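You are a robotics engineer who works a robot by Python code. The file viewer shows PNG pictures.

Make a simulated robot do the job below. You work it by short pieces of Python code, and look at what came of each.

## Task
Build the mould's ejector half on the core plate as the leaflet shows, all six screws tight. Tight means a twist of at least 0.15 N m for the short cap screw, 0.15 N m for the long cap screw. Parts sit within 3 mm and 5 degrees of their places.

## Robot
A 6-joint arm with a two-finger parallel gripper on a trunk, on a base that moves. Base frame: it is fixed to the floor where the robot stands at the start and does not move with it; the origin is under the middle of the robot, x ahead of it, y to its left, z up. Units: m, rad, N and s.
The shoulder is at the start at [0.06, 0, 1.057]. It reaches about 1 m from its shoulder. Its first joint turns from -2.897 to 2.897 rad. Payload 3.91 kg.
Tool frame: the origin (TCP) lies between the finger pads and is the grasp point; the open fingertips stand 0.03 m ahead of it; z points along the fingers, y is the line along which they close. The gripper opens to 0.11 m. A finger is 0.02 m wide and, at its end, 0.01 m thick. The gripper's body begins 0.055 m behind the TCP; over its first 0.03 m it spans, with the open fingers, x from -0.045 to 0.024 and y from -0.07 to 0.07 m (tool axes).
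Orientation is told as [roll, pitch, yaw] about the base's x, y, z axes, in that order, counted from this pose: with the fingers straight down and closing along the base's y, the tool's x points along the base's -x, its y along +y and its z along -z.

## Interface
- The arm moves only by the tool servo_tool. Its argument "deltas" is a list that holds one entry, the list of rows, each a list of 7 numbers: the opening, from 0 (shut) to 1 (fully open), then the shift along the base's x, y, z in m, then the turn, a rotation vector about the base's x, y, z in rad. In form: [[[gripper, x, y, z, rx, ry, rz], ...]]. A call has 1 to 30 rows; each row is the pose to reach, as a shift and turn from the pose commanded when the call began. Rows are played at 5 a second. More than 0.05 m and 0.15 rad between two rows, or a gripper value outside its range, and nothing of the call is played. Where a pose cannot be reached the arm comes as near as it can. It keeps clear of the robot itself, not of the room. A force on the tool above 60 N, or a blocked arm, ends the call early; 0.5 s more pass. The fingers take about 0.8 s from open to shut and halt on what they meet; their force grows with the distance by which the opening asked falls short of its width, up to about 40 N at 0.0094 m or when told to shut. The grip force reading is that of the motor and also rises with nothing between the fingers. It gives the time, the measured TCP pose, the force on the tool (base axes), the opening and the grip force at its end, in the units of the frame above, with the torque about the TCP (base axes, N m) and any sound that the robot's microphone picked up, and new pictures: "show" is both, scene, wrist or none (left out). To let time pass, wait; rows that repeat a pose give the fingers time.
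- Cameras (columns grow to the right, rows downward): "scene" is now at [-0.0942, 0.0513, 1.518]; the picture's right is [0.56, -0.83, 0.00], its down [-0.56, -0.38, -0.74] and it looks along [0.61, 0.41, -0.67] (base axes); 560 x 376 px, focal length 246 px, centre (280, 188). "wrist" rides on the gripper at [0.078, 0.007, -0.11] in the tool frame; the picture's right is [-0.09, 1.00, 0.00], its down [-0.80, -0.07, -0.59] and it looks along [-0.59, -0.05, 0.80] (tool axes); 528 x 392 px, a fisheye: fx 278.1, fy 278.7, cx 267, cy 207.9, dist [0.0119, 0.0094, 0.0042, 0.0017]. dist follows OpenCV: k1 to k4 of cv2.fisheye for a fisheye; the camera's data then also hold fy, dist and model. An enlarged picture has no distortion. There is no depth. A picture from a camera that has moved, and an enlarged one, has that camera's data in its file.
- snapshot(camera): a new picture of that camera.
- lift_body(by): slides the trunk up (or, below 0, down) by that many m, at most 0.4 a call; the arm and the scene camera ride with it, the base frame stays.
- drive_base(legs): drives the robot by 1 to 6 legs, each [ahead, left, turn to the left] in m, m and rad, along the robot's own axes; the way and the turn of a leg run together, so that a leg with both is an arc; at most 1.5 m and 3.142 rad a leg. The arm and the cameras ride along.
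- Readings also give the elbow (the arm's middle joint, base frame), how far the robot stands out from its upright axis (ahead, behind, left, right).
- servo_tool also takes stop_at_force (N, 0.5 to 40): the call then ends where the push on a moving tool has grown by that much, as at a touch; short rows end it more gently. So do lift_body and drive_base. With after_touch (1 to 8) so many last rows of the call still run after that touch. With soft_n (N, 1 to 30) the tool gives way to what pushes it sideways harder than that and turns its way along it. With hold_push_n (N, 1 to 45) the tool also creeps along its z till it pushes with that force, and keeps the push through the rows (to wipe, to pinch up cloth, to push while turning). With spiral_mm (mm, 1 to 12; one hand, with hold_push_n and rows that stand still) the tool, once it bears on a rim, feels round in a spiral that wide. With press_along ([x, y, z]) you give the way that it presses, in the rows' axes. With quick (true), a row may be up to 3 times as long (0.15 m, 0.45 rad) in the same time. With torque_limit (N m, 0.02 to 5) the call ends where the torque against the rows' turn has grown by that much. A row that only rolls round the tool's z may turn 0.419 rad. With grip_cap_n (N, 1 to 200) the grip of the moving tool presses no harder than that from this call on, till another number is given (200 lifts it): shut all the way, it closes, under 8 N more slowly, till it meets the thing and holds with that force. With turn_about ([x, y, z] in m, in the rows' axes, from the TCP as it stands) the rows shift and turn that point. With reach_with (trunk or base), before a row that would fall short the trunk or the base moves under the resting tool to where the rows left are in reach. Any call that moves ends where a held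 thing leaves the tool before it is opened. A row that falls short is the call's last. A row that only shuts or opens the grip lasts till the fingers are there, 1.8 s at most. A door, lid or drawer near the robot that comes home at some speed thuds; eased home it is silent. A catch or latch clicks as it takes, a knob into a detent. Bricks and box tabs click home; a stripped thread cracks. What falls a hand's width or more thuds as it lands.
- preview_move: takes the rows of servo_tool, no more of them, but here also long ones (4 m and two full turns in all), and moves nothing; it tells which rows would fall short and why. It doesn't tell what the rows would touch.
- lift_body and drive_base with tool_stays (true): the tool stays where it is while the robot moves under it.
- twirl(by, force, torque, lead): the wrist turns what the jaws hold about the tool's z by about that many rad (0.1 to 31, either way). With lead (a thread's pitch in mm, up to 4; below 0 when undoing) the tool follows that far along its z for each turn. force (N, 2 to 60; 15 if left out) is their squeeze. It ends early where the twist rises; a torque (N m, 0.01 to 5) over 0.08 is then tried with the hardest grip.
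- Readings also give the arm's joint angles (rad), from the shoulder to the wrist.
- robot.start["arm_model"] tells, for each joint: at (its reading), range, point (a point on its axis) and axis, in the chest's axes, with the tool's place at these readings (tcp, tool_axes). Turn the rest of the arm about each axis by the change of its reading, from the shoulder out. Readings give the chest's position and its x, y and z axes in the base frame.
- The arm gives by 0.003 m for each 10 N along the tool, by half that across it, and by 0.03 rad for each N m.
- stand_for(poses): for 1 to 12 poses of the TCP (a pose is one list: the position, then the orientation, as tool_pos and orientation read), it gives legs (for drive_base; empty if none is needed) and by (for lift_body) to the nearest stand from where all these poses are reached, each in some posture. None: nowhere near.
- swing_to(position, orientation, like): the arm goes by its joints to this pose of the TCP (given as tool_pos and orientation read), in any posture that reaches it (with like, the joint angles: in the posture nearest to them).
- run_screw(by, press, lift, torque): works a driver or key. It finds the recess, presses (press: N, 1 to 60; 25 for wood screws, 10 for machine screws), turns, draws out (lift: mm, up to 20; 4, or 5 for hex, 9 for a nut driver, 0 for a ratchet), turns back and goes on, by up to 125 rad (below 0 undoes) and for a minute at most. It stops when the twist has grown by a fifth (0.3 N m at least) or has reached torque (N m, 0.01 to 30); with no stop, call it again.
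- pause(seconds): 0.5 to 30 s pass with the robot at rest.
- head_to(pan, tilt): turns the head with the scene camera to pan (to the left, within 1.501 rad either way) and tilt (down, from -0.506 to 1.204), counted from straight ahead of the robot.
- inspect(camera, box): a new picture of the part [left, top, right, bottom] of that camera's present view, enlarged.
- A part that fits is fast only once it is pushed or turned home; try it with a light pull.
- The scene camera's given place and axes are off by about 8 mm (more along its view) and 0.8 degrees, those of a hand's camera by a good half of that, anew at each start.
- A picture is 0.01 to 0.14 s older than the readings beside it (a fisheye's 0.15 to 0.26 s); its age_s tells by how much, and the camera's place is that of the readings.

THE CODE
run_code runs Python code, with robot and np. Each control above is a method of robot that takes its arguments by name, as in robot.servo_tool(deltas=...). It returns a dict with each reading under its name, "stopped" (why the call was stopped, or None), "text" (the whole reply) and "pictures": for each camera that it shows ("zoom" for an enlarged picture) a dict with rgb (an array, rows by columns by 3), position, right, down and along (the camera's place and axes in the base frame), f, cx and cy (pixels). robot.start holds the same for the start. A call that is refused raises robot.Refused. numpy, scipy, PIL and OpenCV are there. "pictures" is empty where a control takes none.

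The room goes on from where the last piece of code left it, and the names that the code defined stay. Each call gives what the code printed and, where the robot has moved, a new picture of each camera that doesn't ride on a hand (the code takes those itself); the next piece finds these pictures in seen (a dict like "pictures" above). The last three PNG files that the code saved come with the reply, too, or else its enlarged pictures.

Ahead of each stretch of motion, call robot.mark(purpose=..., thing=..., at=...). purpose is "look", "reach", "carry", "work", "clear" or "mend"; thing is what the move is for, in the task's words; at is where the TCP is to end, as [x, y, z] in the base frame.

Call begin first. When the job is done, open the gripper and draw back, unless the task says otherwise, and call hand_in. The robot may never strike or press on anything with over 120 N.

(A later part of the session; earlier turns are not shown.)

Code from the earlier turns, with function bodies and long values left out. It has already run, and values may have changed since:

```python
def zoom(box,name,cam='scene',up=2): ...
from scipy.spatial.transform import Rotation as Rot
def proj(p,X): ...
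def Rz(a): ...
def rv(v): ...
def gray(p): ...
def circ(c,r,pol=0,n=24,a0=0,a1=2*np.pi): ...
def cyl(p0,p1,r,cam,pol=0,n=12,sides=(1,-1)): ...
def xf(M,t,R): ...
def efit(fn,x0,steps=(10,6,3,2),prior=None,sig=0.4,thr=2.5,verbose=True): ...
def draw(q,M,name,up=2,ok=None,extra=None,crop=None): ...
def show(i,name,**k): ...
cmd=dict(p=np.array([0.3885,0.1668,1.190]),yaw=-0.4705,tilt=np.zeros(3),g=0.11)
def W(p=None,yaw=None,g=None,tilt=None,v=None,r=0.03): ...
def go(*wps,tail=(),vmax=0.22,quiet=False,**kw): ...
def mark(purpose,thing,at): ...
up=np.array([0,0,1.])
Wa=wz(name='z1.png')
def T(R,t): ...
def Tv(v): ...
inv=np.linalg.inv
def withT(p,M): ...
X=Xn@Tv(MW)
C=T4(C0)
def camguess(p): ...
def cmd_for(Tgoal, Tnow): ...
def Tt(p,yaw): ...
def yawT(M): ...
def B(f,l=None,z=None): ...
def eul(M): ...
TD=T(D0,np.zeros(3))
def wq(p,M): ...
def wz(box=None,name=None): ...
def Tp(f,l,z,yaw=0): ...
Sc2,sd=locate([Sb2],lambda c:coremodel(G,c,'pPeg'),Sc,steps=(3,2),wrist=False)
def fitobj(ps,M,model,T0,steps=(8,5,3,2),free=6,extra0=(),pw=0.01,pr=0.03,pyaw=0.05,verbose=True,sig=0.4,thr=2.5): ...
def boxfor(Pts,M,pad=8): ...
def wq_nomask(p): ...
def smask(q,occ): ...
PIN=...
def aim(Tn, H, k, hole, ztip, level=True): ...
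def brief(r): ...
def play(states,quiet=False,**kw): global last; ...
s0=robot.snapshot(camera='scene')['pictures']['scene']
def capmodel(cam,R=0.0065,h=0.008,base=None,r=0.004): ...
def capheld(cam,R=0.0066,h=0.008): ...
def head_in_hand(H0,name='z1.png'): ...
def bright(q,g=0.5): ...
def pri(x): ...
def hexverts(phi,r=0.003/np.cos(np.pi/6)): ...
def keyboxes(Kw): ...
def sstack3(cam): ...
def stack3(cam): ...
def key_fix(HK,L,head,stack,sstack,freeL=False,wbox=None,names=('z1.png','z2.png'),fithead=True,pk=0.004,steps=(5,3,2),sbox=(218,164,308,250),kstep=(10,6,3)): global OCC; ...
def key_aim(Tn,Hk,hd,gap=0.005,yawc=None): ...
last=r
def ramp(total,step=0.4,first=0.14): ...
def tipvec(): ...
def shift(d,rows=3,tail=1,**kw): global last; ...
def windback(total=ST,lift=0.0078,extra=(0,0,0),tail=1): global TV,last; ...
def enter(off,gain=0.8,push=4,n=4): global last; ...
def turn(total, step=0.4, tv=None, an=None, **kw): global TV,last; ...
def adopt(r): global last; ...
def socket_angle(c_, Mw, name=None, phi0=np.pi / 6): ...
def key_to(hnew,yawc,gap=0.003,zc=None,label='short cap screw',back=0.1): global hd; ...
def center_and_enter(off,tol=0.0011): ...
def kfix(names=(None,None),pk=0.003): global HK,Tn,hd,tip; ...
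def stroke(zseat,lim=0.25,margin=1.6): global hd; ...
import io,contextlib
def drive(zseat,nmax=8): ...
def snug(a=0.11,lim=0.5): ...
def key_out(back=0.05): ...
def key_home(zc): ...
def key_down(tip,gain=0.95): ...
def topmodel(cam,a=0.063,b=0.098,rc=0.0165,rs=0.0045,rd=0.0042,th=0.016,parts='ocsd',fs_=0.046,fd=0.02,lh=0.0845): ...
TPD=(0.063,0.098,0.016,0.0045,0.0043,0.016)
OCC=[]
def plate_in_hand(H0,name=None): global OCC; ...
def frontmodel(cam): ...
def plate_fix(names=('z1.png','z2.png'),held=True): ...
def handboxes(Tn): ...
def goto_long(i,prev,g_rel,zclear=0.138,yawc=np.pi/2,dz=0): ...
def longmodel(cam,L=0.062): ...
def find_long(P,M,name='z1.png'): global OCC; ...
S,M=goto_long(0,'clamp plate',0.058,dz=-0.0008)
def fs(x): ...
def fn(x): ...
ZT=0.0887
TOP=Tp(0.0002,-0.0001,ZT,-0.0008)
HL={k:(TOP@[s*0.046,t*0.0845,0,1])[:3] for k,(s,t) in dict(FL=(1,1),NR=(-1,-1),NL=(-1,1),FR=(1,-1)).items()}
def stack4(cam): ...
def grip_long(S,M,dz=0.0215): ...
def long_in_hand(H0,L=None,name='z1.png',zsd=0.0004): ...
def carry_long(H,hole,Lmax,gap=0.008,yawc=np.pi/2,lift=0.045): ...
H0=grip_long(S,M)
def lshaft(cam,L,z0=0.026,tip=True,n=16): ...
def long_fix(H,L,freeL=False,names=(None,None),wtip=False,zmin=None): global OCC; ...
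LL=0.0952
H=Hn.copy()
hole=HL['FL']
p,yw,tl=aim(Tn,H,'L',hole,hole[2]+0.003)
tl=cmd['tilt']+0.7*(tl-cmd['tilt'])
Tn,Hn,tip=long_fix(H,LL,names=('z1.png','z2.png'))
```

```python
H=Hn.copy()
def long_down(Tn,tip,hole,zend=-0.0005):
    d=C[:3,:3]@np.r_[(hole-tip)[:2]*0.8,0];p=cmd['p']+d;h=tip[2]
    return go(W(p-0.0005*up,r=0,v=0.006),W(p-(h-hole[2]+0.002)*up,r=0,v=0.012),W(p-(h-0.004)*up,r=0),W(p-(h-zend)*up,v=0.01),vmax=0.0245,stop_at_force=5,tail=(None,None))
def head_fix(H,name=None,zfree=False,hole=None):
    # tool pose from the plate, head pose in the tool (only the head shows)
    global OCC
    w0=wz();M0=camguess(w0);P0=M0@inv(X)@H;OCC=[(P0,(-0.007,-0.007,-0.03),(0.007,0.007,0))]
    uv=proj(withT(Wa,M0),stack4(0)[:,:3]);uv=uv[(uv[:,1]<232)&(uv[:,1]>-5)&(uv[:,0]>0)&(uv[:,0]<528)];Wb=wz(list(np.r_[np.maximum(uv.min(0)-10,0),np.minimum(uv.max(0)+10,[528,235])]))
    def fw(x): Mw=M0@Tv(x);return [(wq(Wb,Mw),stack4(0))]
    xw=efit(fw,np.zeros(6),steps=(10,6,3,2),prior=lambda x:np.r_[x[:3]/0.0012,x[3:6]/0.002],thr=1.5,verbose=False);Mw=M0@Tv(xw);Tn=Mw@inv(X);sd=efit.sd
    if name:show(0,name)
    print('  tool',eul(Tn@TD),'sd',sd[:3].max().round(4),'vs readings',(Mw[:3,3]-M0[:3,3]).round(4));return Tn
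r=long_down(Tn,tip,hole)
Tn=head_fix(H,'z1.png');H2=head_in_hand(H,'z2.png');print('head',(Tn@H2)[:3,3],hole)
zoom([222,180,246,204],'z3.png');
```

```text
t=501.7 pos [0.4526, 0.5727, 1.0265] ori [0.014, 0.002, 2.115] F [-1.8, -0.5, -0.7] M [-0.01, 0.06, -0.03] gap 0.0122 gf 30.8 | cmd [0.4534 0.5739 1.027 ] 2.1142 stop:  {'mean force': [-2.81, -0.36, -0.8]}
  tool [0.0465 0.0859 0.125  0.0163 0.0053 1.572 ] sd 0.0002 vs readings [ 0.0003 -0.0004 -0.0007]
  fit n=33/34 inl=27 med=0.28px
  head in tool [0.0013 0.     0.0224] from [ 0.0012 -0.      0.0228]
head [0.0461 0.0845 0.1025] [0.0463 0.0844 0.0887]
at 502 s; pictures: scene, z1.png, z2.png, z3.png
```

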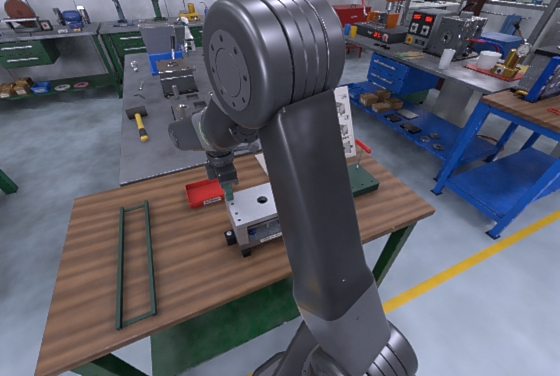

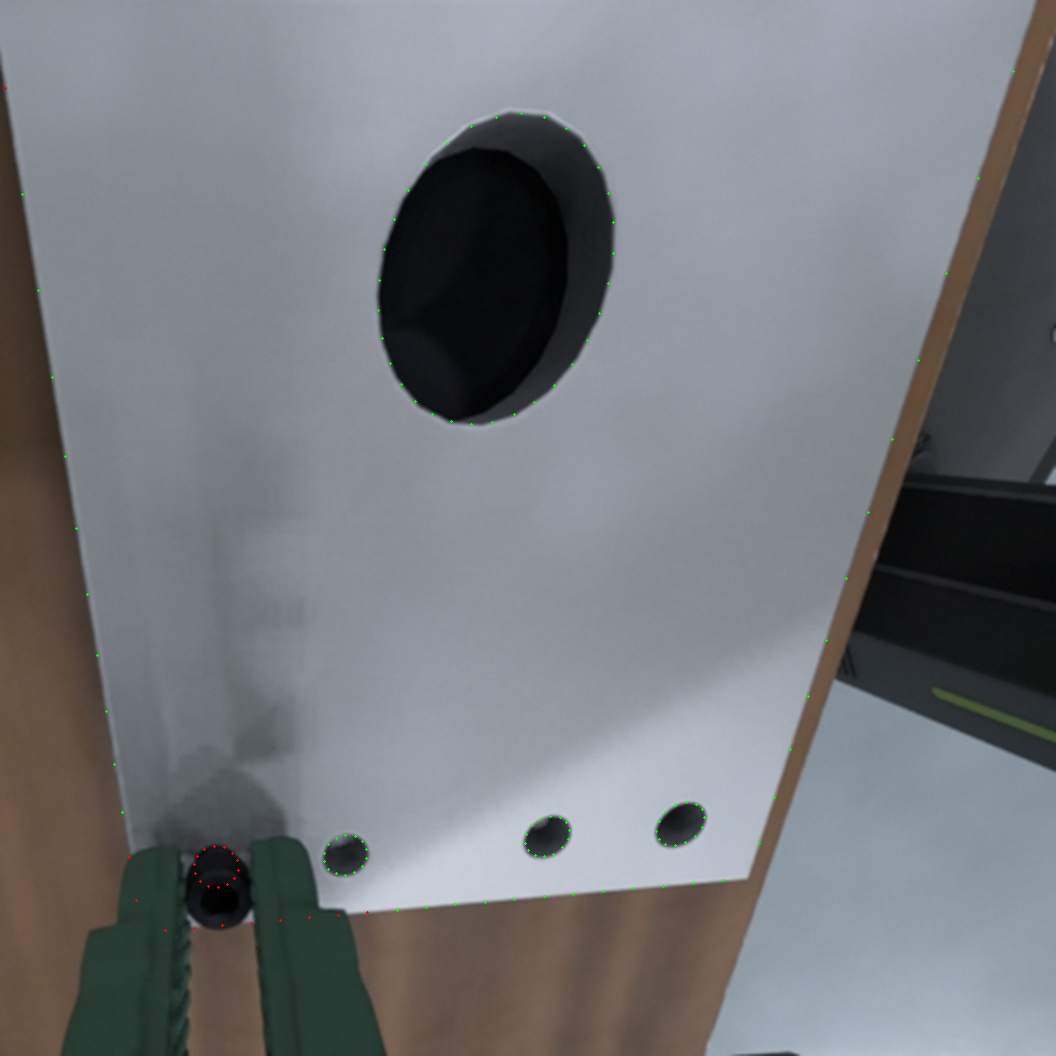

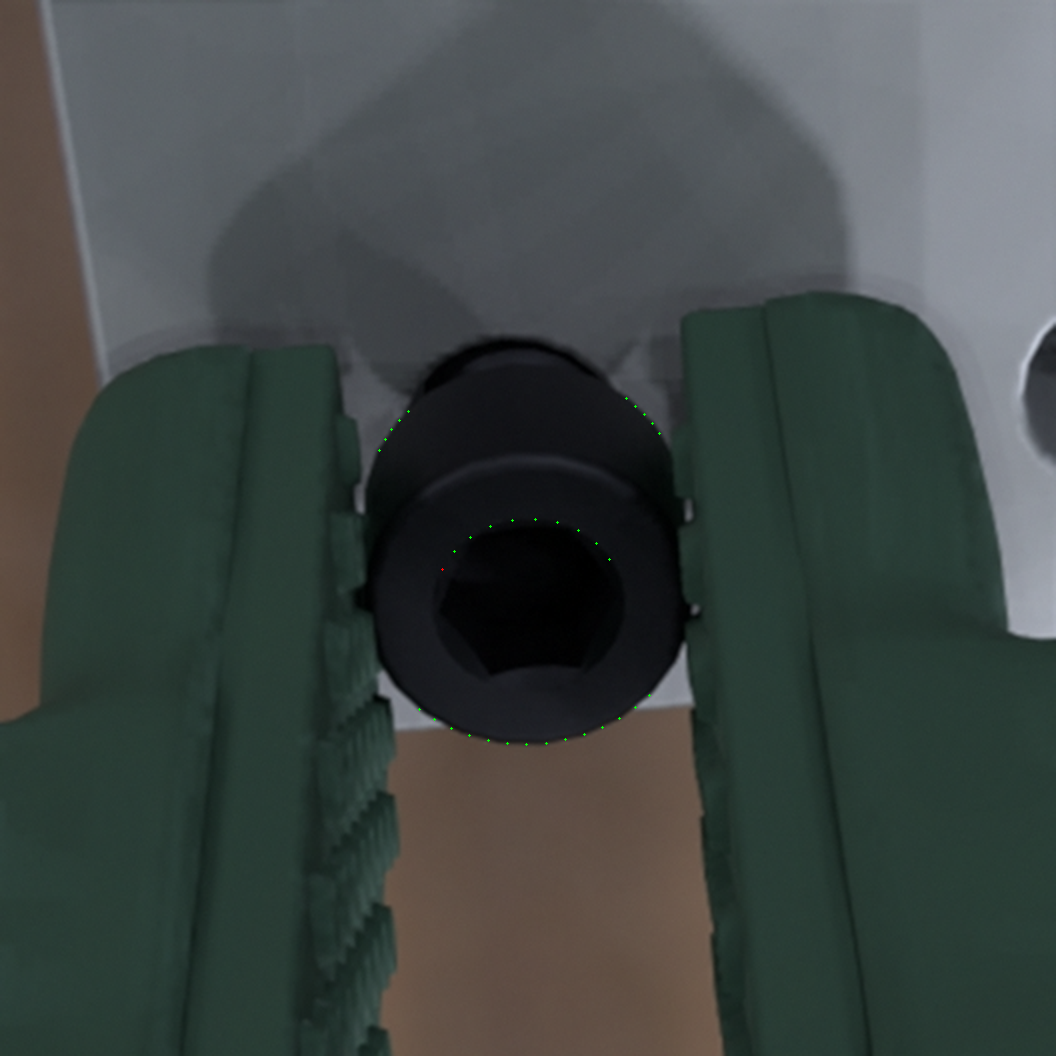

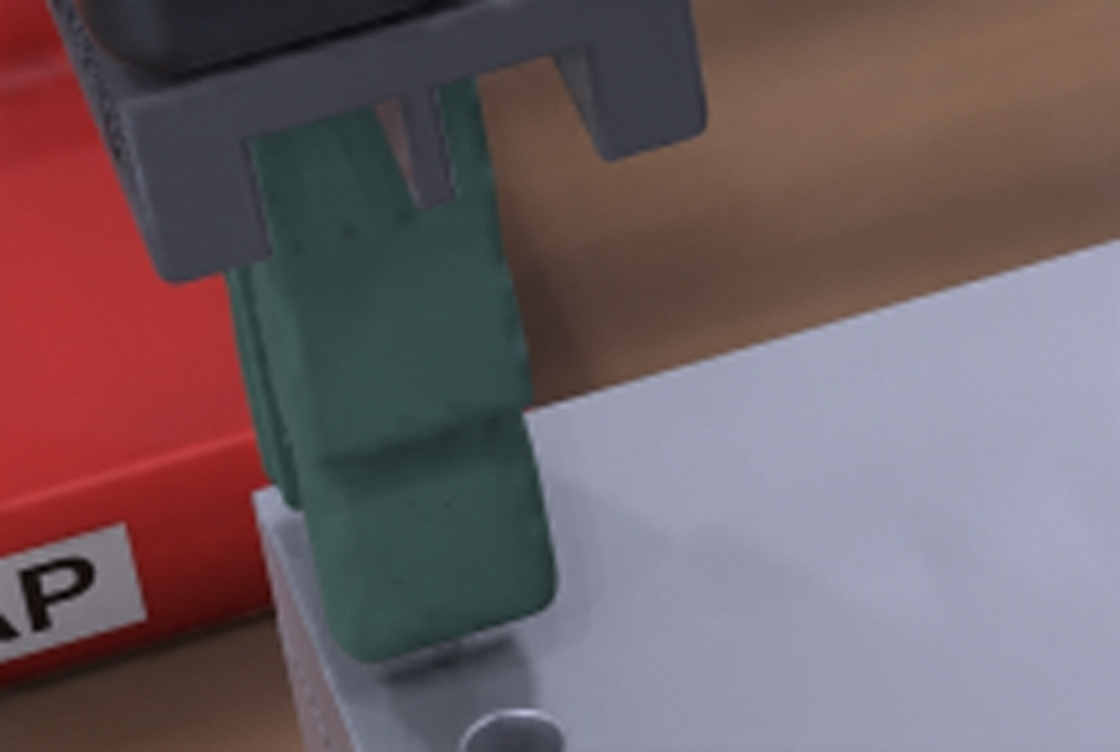

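```python
H=H2.copy();print(last['joint angles'])
def fturn(total,g,an=None,step=0.4,about=None,lead=True,pre=(),**kw):
    # fingers turn a screw head, clockwise from above for total>0
    global last,TV
    an=ramp(total,step,min(0.14,step)) if an is None else np.array(an);j0=last['joint angles'][-1];k=-0.00125/(2*np.pi) if lead else 0
    rows=[[float(g_/0.11),0,0,0,0,0,0] for g_ in pre]+[[float(g/0.11),0,0,float(k*a),0,0,float(-a)] for a in an]
    tv=np.zeros(3) if about is None else np.array(about,float)
    if about is not None:kw['turn_about']=[float(a) for a in tv]
    r=robot.servo_tool(deltas=[rows],**kw);last=r;done=total if not r['stopped'] else r['joint angles'][-1]-j0
    Rr=Rz(-done);cmd['yaw']-=done;cmd['tilt']=Rr@cmd['tilt'];cmd['p']=cmd['p']+tv-Rr@tv+k*done*up;cmd['g']=g;TV=Rr@tv
    if 'hold_push_n' in kw:cmd['p'][2]=r['tool_pos'][2]-0.0003*r['contact_force'][2]
    brief(r);print('   j6',r['joint angles'][-1],'turned',round(done,3));fturn.done=done;return r
def headvec(Tn,hole,z): return C[:3,:3]@(np.r_[hole[:2],z]-Tn[:3,3])
mark('work','long cap screw',B(hole)+0.033*up)
tot=2.76-last['joint angles'][-1]
an=np.r_[0,0,ramp(tot,0.35,0.14)]
r=fturn(tot,0.005,an=an,about=headvec(Tn,hole,0.098),lead=False,hold_push_n=4,torque_limit=0.2)
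Tn=head_fix(H,'z1.png');H2=head_in_hand(H,'z2.png');print('head',(Tn@H2)[:3,3],hole)
```

```text
[-1.302, 0.604, 0.0, 1.436, 0.002, 1.115, -1.285]
t=505.4 pos [0.4531, 0.5694, 1.0241] ori [0.009, -0.006, -1.93] F [-3.1, -4.6, 4.4] M [-0.06, 0.0, -0.02] gap 0.0122 gf 29.6 | cmd [0.4532 0.5711 1.0228] -1.9308 stop:  {}
   j6 2.77 turned 4.045
  tool [ 0.0458  0.0843  0.1237  0.0095 -0.0051 -2.4736] sd 0.0012 vs readings [ 0.0007  0.     -0.0002]
  fit n=33/34 inl=29 med=0.26px
  head in tool [ 0.0014 -0.      0.0224] from [0.0013 0.     0.0224]
head [0.0469 0.0849 0.1012] [0.0463 0.0844 0.0887]
at 505 s; pictures: scene, z1.png, z2.png
```

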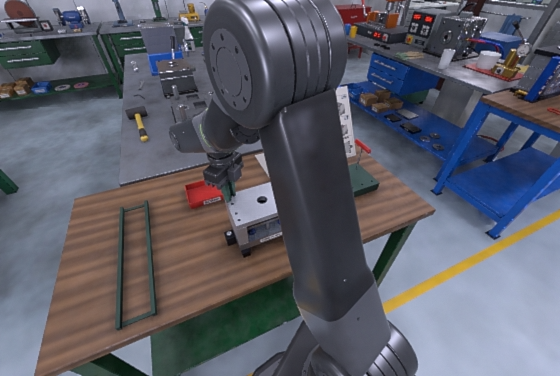

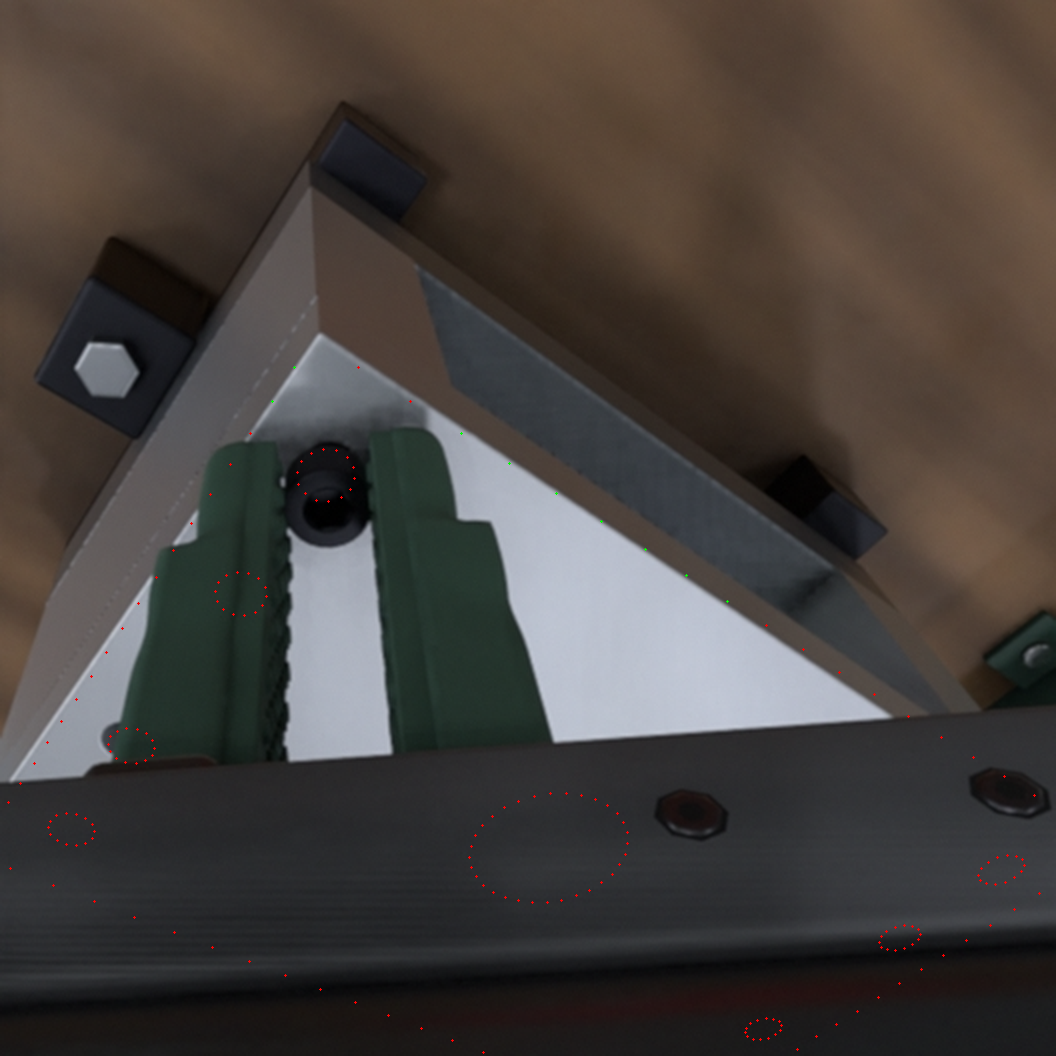

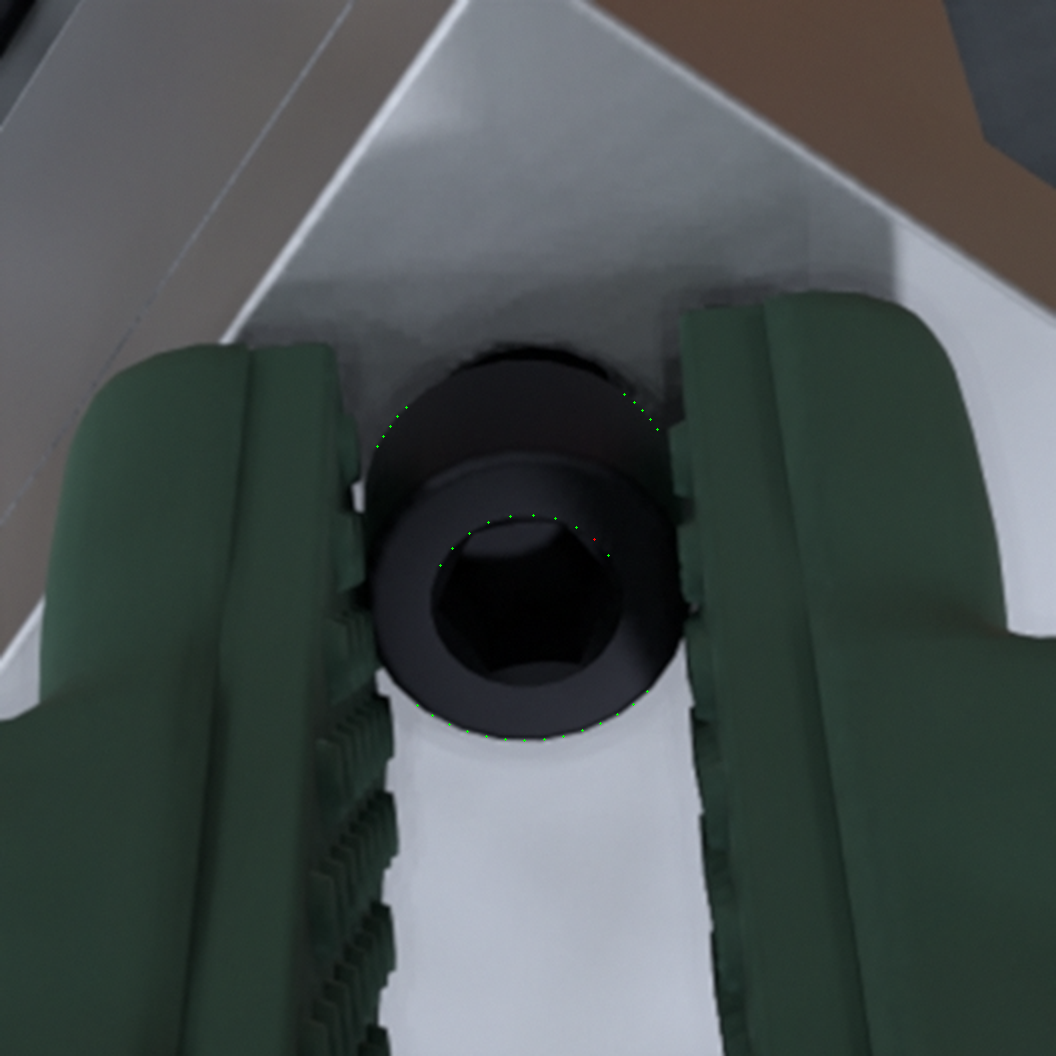

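```python
FS=5.5
def fback(total=FS,d=(0,0,0),level=False,g=0.019,tail=1):
    global last
    an=ramp(total,0.41,0.14);d=np.array(d,float);R0=rv(-cmd['tilt']) if level else np.eye(3);go_=float(g/0.11)
    rows=[[go_,0,0,0,0,0,0]]
    if level or np.linalg.norm(d)>0.0012:rows.append([go_]+[float(a) for a in d]+[float(a) for a in Rot.from_matrix(R0).as_rotvec()]);w=np.ones(len(an))
    else:w=np.minimum(1,(np.arange(len(an))+1)/6)
    rows+=[[go_]+[float(v) for v in d*k]+[float(v) for v in Rot.from_matrix(Rz(a)@R0).as_rotvec()] for a,k in zip(an,w)];rows+=[rows[-1]]*tail
    r=robot.servo_tool(deltas=[rows]);last=r;cmd['yaw']+=total;cmd['tilt']=np.zeros(3) if level else Rz(total)@cmd['tilt'];cmd['p']=cmd['p']+d;cmd['g']=g
    brief(r);print('   j6',r['joint angles'][-1]);return r
def head_seen(Tn,hole,z,name=None):
    # the free head in the wrist picture; its axis is known, so this gives its height
    Mw=Tn@X;P=np.r_[hole[:2],z];cam=Mw[:3,3]-P
    def mdl(c): return np.vstack([capheld(c),circ((0,0,0),0.0063,0,10,np.arctan2(c[1],c[0])-0.8,np.arctan2(c[1],c[0])+0.8)])
    wi=wq_nomask(wz(boxfor(xf(capmodel(cam),P,np.eye(3)),Mw,18)))
    S=fitobj([wi],Mw,mdl,T(np.eye(3),P),free=4,steps=(24,14,8,4),pw=np.array([0.0002,0.0002,0.002]),pyaw=1e-4,sig=1.0,thr=0.6,verbose=False)
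    if name:show(0,name)
    return S[:3,3]
F=np.array(last['contact_force']);d=np.r_[TV[:2]+F[:2]*0.00015,0.0003*F[2]-0.001]
r=fback(d=d,level=True,tail=2)
Tn=head_fix(H,'z1.png');hs=head_seen(Tn,hole,0.101,'z2.png');print('head',hs,'axis at the head',(Tn@[0,0,0.027,1])[:3]-hole,'tcp over head',Tn[2,3]-hs[2])
```

```text
t=510.8 pos [0.4536, 0.5697, 1.0219] ori [0.002, -0.004, -2.716] F [0.9, 0.2, -0.2] M [-0.01, 0.02, 0.01] gap 0.0195 gf 0.1 | cmd [0.4535 0.5718 1.0231] 3.5692 stop:  {'mean force': [0.9, -0.12, 0.02]}
   j6 -2.738
  tool [ 0.0462  0.0839  0.1215  0.0014 -0.0063  3.0251] sd 0.0002 vs readings [-0.0002  0.0002 -0.0008]
head [0.0462 0.0845 0.1015] axis at the head [-0.0003 -0.0005  0.0058] tcp over head 0.01997360767542973
at 511 s; pictures: scene, z1.png, z2.png
```

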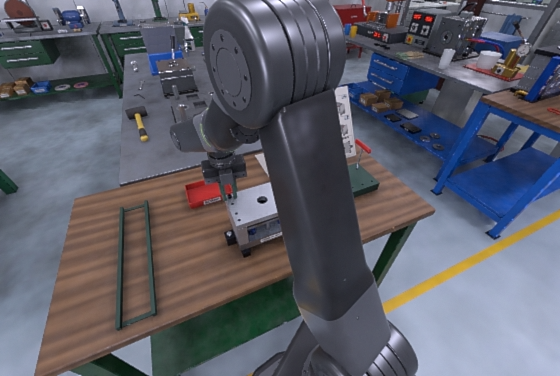

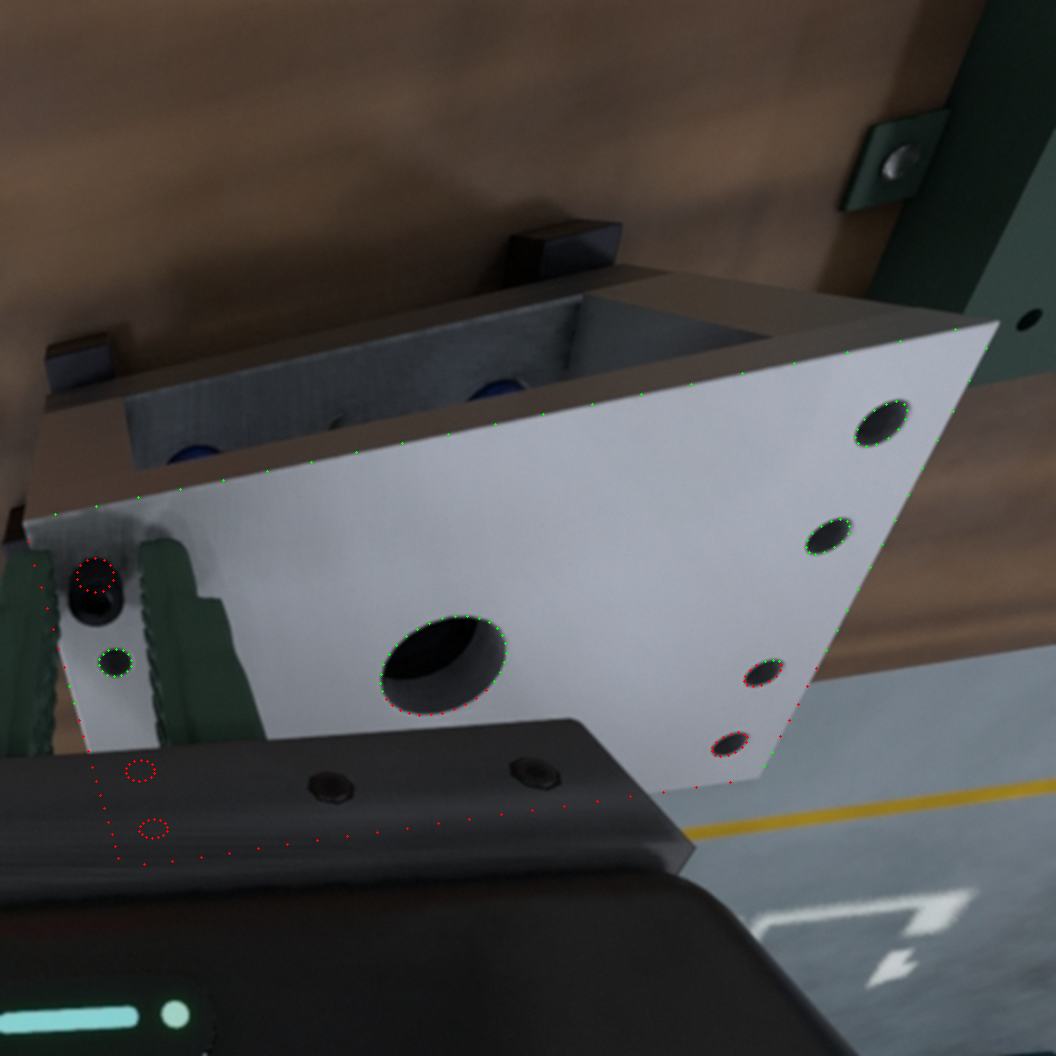

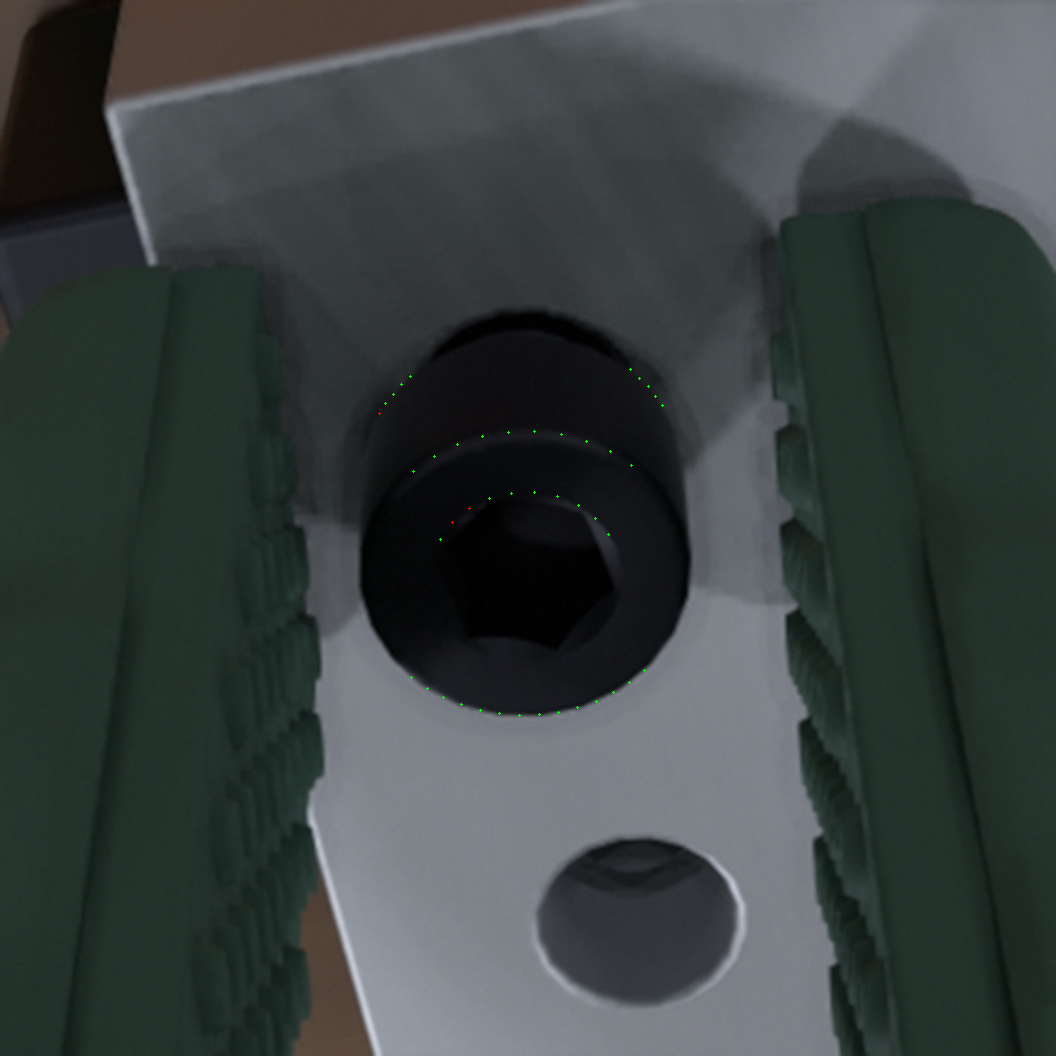

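```python
ZG=ZT+0.0315+0.0024      # TCP height at the start of a stroke
def run_down(hole,hz,Tn,nmax=6):
    global last
    for i in range(nmax):
        buf=io.StringIO()
        with contextlib.redirect_stdout(buf):
            ax=(Tn@[0,0,0.027,1])[:3];e=np.r_[(hole-ax)[:2],ZG-Tn[2,3]];rem=(hz-(ZT+0.008))/0.000199
            if abs(e[2])>0.0008 or np.linalg.norm(e[:2])>0.0007:
                d=C[:3,:3]@(e*0.8);play([np.r_[cmd['p']+d,cmd['yaw'],cmd['tilt'],cmd['g']]],quiet=True)
            g=0.0 if rem<FS+2.5 else 0.005
            r=fturn(FS,g,pre=(g,),torque_limit=0.2)
        print('stroke t',r['clock'],'e',(e*1e3).round(1),'F',r['contact_force'],'M',r['moment'],'gap',r['finger_gap'],'j6',r['joint angles'][-1],r['stopped'] or '')
        if r['stopped']:return 'torque',hz-fturn.done*0.000199,Tn
        with contextlib.redirect_stdout(buf):
            F=np.array(r['contact_force']);fback(d=np.r_[F[:2]*0.00005,0.0011],tail=2)
            Tn=head_fix(H);hs=head_seen(Tn,hole,hz-0.0011,'z2.png')
        print('   head',hs[2].round(4),'sank',round((hz-hs[2])*1e3,2));sank=hz-hs[2];hz=0.6*hs[2]+0.4*(hz-0.0011)
        if sank<0.0002:return 'no advance',hz,Tn
    return 'more',hz,Tn
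res,hz,Tn=run_down(hole,hs[2],Tn,2);print(res)
```

```text
stroke t 515.5 e [0.3 0.5 1.1] F [-2.8, 1.2, 0.0] M [-0.01, 0.04, 0.03] gap 0.0122 j6 2.761 
   head 0.1005 sank 1.02
stroke t 524.3 e [-0.5 -0.1 -0.6] F [-0.7, -0.3, 2.5] M [0.02, 0.03, 0.01] gap 0.0116 j6 2.759 
   head 0.0993 sank 1.15
more
at 529 s; pictures: scene, z2.png
```

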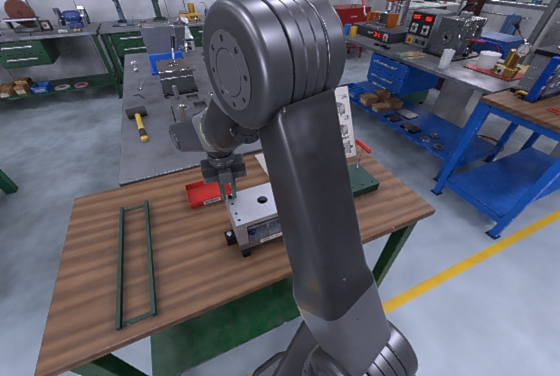

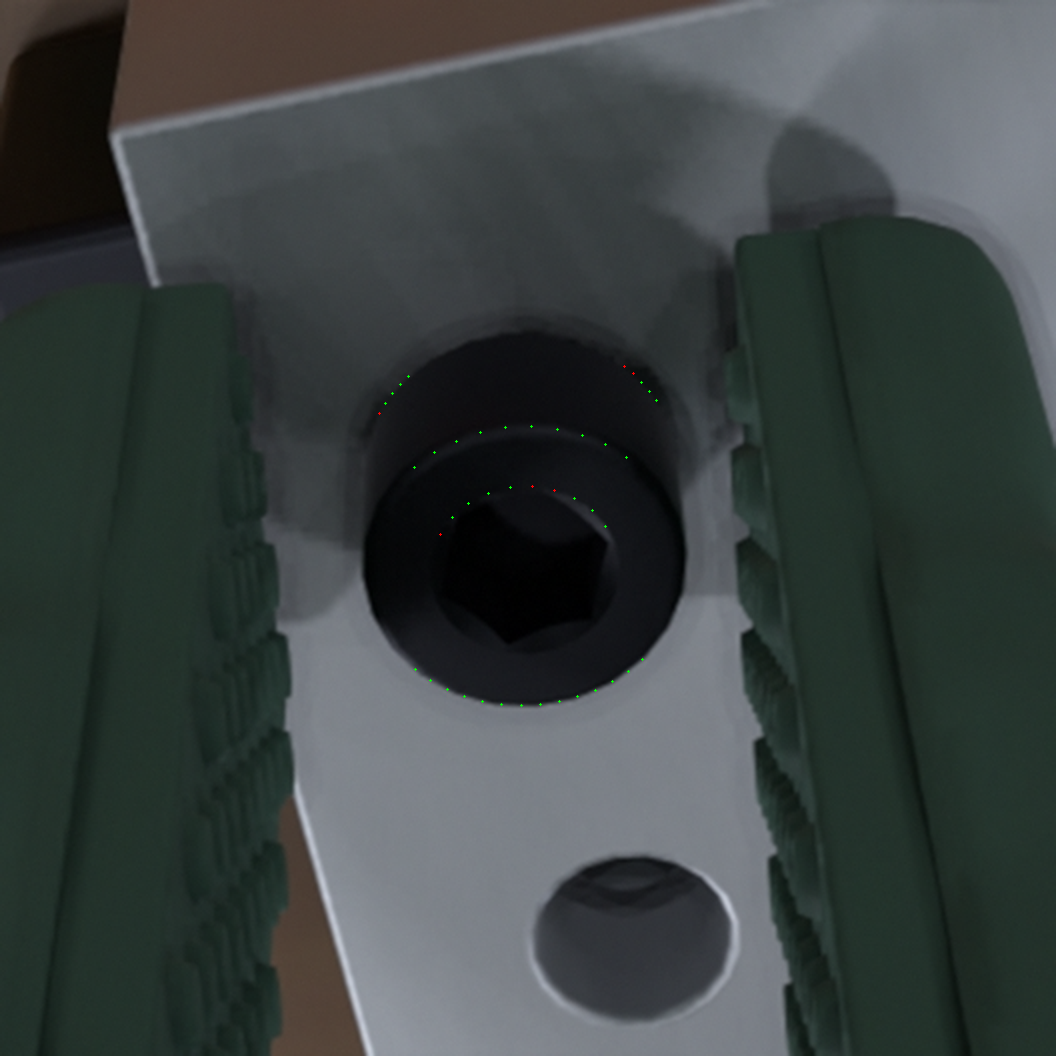

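```python
res,hz,Tn=run_down(hole,hz,Tn,4);print(res,hz)
w0=wz([235,130,305,200],'z1.png');zoom([222,180,246,204],'z3.png');
```

```text
stroke t 533.8 e [-1.  -0.8 -0.5] F [1.9, 4.4, 1.2] M [0.09, -0.04, 0.01] gap 0.0118 j6 2.765 
   head 0.0983 sank 1.01
stroke t 544.6 e [0.2 0.1 1. ] F [2.1, -2.6, 1.7] M [-0.01, -0.03, 0.18] gap 0.0106 j6 2.756 
   head 0.0971 sank 1.16
stroke t 551.6 e [-0.2  0.5 -1.1] F [0.7, 0.7, 0.1] M [-0.02, -0.02, -0.09] gap 0.0106 j6 -2.246 stopped in row 5: the torque grew by the amount asked; the commanded pose is now the measured one
torque 0.09704740133028532
at 552 s; pictures: scene, z2.png, z1.png, z3.png
```

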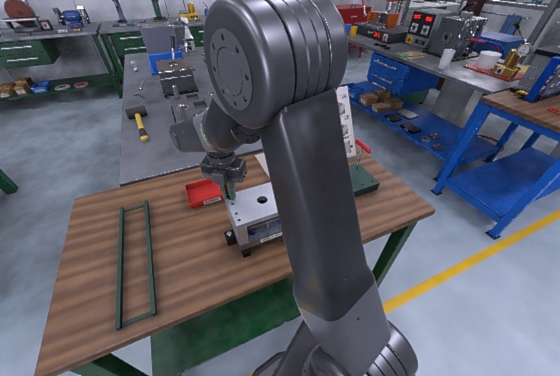

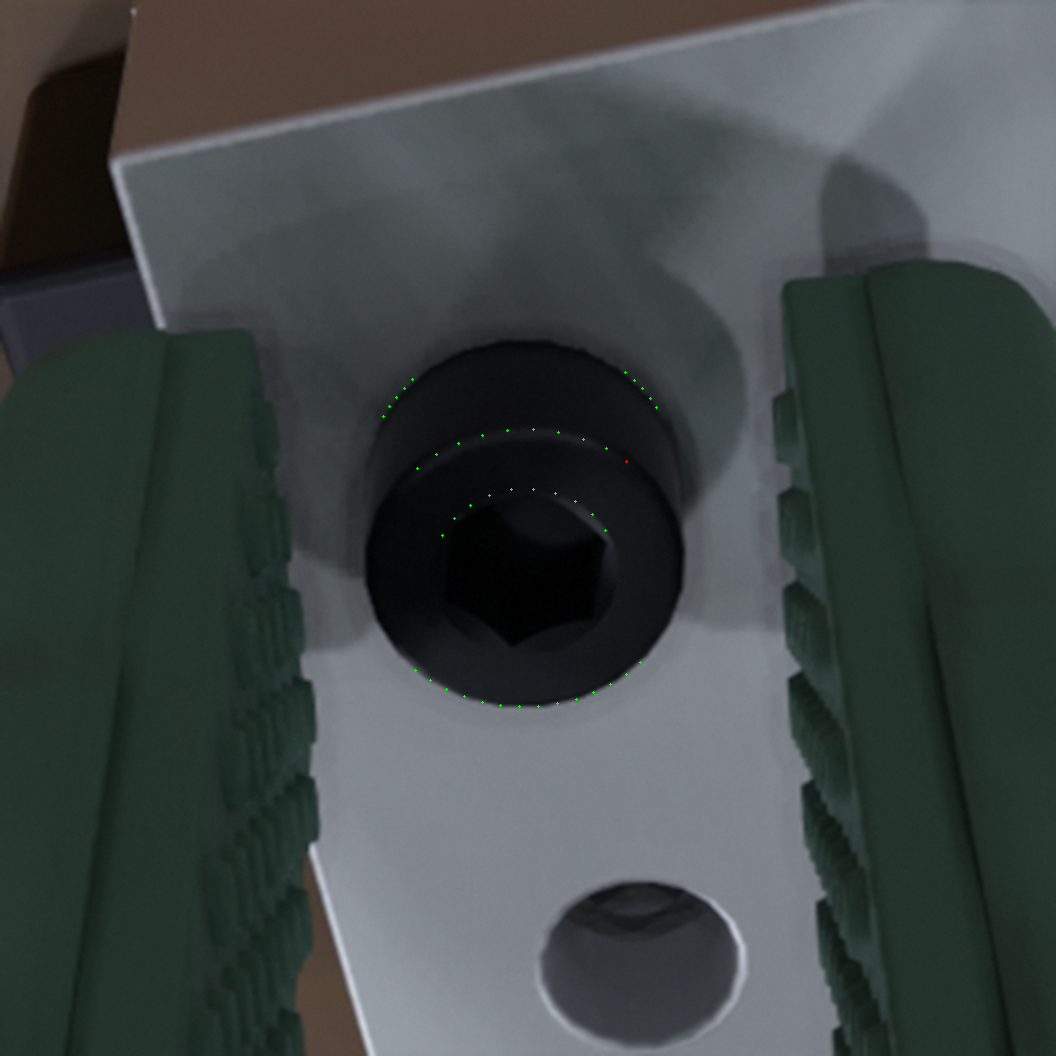

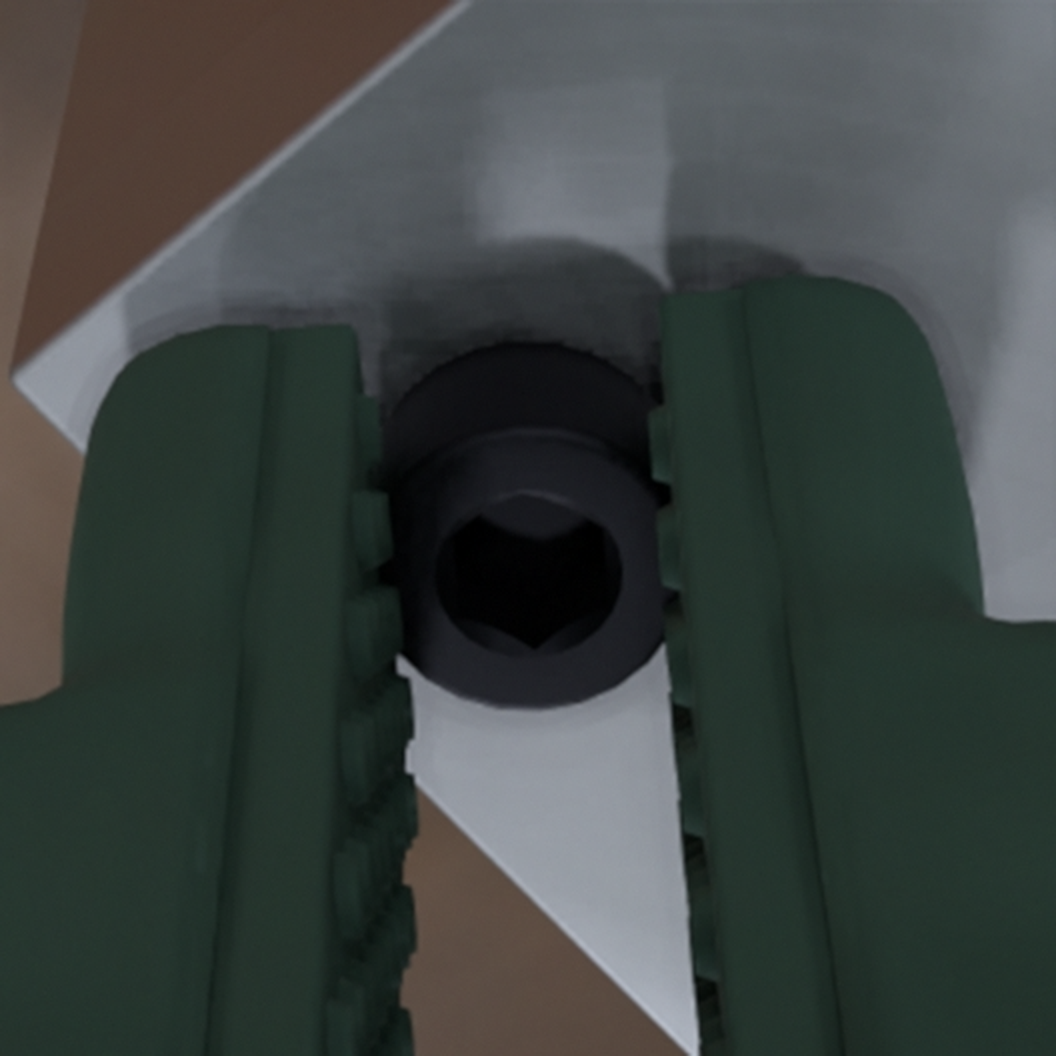

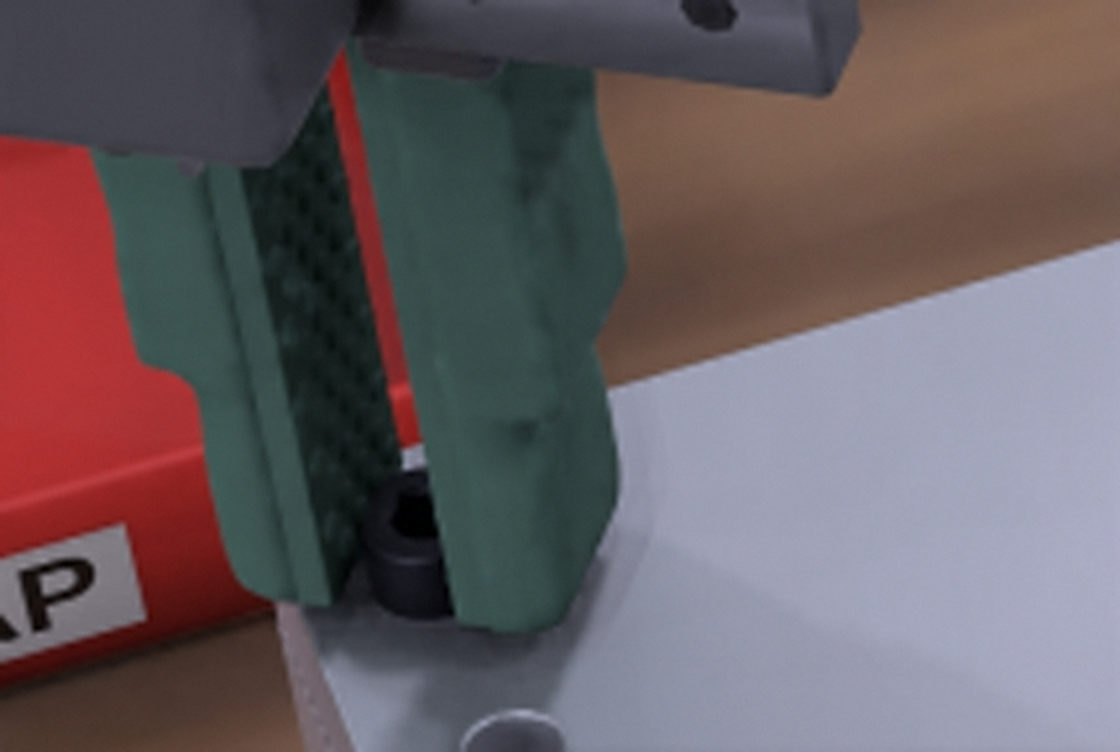

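```python
def hexangle(name=None):
    # the socket's angle in the tool frame, from the wrist picture
    Tn=camguess(wz())@inv(X);Hh=T(TD[:3,:3],np.array([0,0,0.0255]))
    return None
def fsnug(a=0.16):
    adopt(last);an=np.r_[np.arange(1,6)*a/5,a,a];return fturn(a,0.0,an=an,lead=False,torque_limit=0.6)
r=fsnug()
w0=wz([235,130,305,200],'z1.png')
```

```text
t=553.4 pos [0.4534, 0.5713, 1.0246] ori [0.002, 0.0, 2.925] F [0.9, 0.7, 0.1] M [0.03, -0.04, 0.12] gap 0.0107 gf 39.7 | cmd [0.4534 0.5712 1.0246] 2.919 stop:  {'mean force': [1.33, 1.22, 0.41]}
   j6 -2.094 turned 0.16
at 553 s; pictures: scene, z1.png
```

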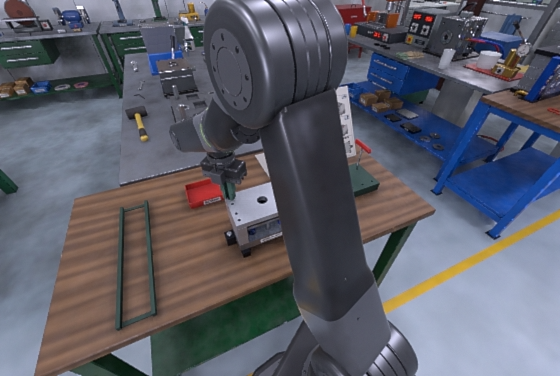

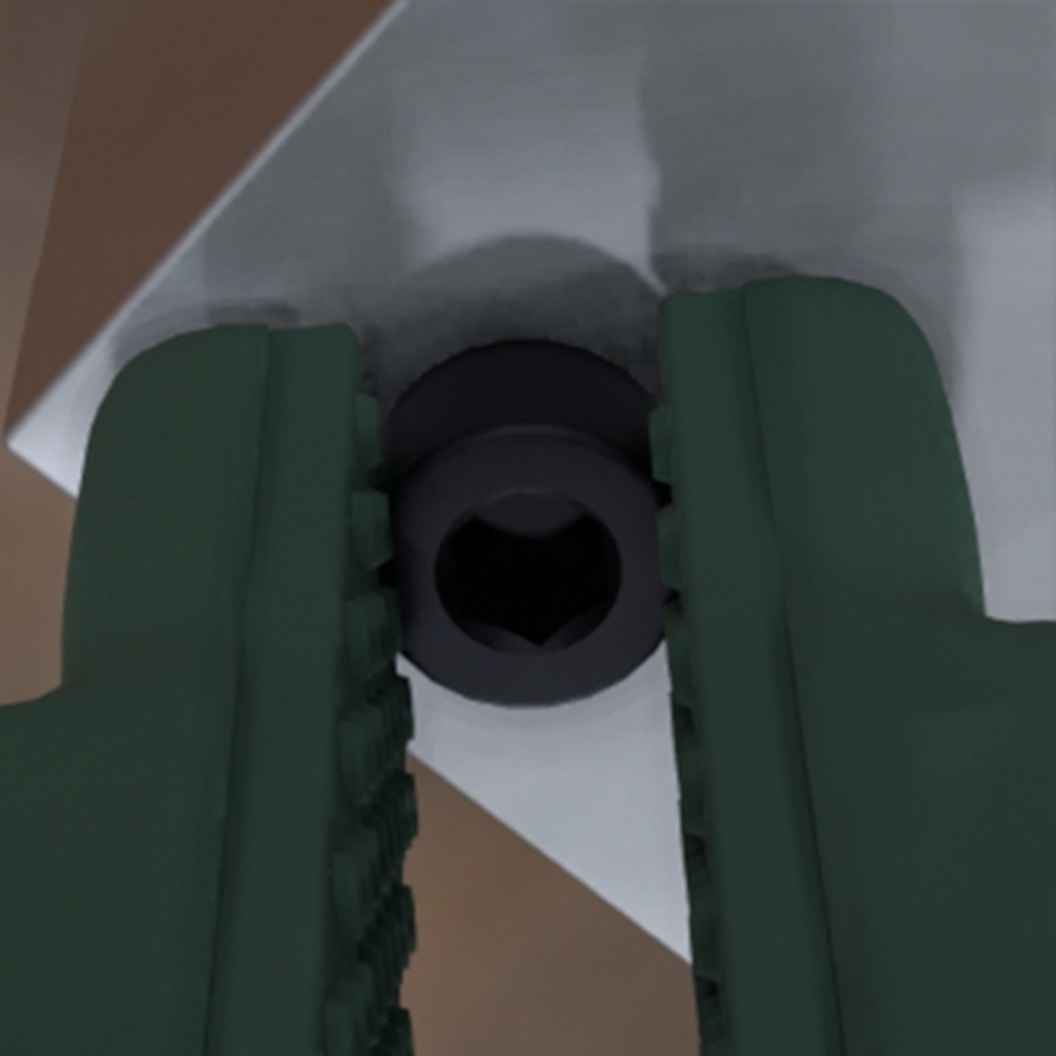

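```python
def hex_in_hand(phi0,name=None,zt=0.0265):
    Hh=T(TD[:3,:3].copy(),np.array([0,0,zt]));cam=(inv(Hh)@X)[:3,3];a=np.arctan2(cam[1],cam[0])
    wi=wq_nomask(wz([250,145,290,185]));q=withT(wi,X)
    def ring(x): P_=Hh@Tp(x[0],x[1],0);return [(q,xf(np.vstack([circ((0,0,-0.0003),0.0065,0,14,a+np.pi-0.8,a+np.pi+0.8),circ((0,0,0),0.0037,0,10,a-1.2,a+1.2)]),P_[:3,3],P_[:3,:3]))]
    x0=efit(ring,np.zeros(2),steps=(30,16,8,4),thr=0.5,sig=1.0,verbose=False);P_=Hh@Tp(x0[0],x0[1],0)
    # angular profile of the countersink on the far side
    from scipy.ndimage import map_coordinates
    g=np.asarray(wi['rgb']).astype(float).mean(2);an=np.linspace(a+np.pi-np.pi/3,a+np.pi+np.pi/3,120,endpoint=False);prof=[]
    for rr in (0.0031,0.00325,0.0034):
        uv=proj(q,(P_@np.c_[rr*np.cos(an),rr*np.sin(an),np.full(120,-(0.0037-rr)*0.8),np.ones(120)].T).T[:,:3]);prof.append(map_coordinates(g,[uv[:,1]-0.5,uv[:,0]-0.5],order=1))
    pr=np.mean(prof,0);pr=pr-np.polyval(np.polyfit(an,pr,1),an);phi=(np.angle(np.sum(-pr*np.exp(6j*an)))/6)
    phi=phi0+(phi-phi0+np.pi/6)%(np.pi/3)-np.pi/6
    if name:draw(bright(q,0.45),None,name,extra=(P_@np.c_[hexverts(phi,0.0036),np.ones(6)].T).T[:,:3])
    return phi
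f0=hex_in_hand(0,'z1.png')
r=fturn(0.3,0.0,an=np.arange(1,7)*0.05,lead=False,torque_limit=0.6)
f1=hex_in_hand(f0,'z2.png');print(f0,f1,'slip',f1-f0)
```

```text
t=554.9 pos [0.4534, 0.5714, 1.0246] ori [0.005, 0.0, 2.638] F [-1.0, 0.1, -0.2] M [0.0, 0.01, 0.25] gap 0.0106 gf 40.3 | cmd [0.4534 0.5712 1.0246] 2.619 stop:  {}
   j6 -1.806 turned 0.3
0.09674069526834428 0.050157529204714724 slip -0.046583166063629555
at 555 s; pictures: scene, z1.png, z2.png
```

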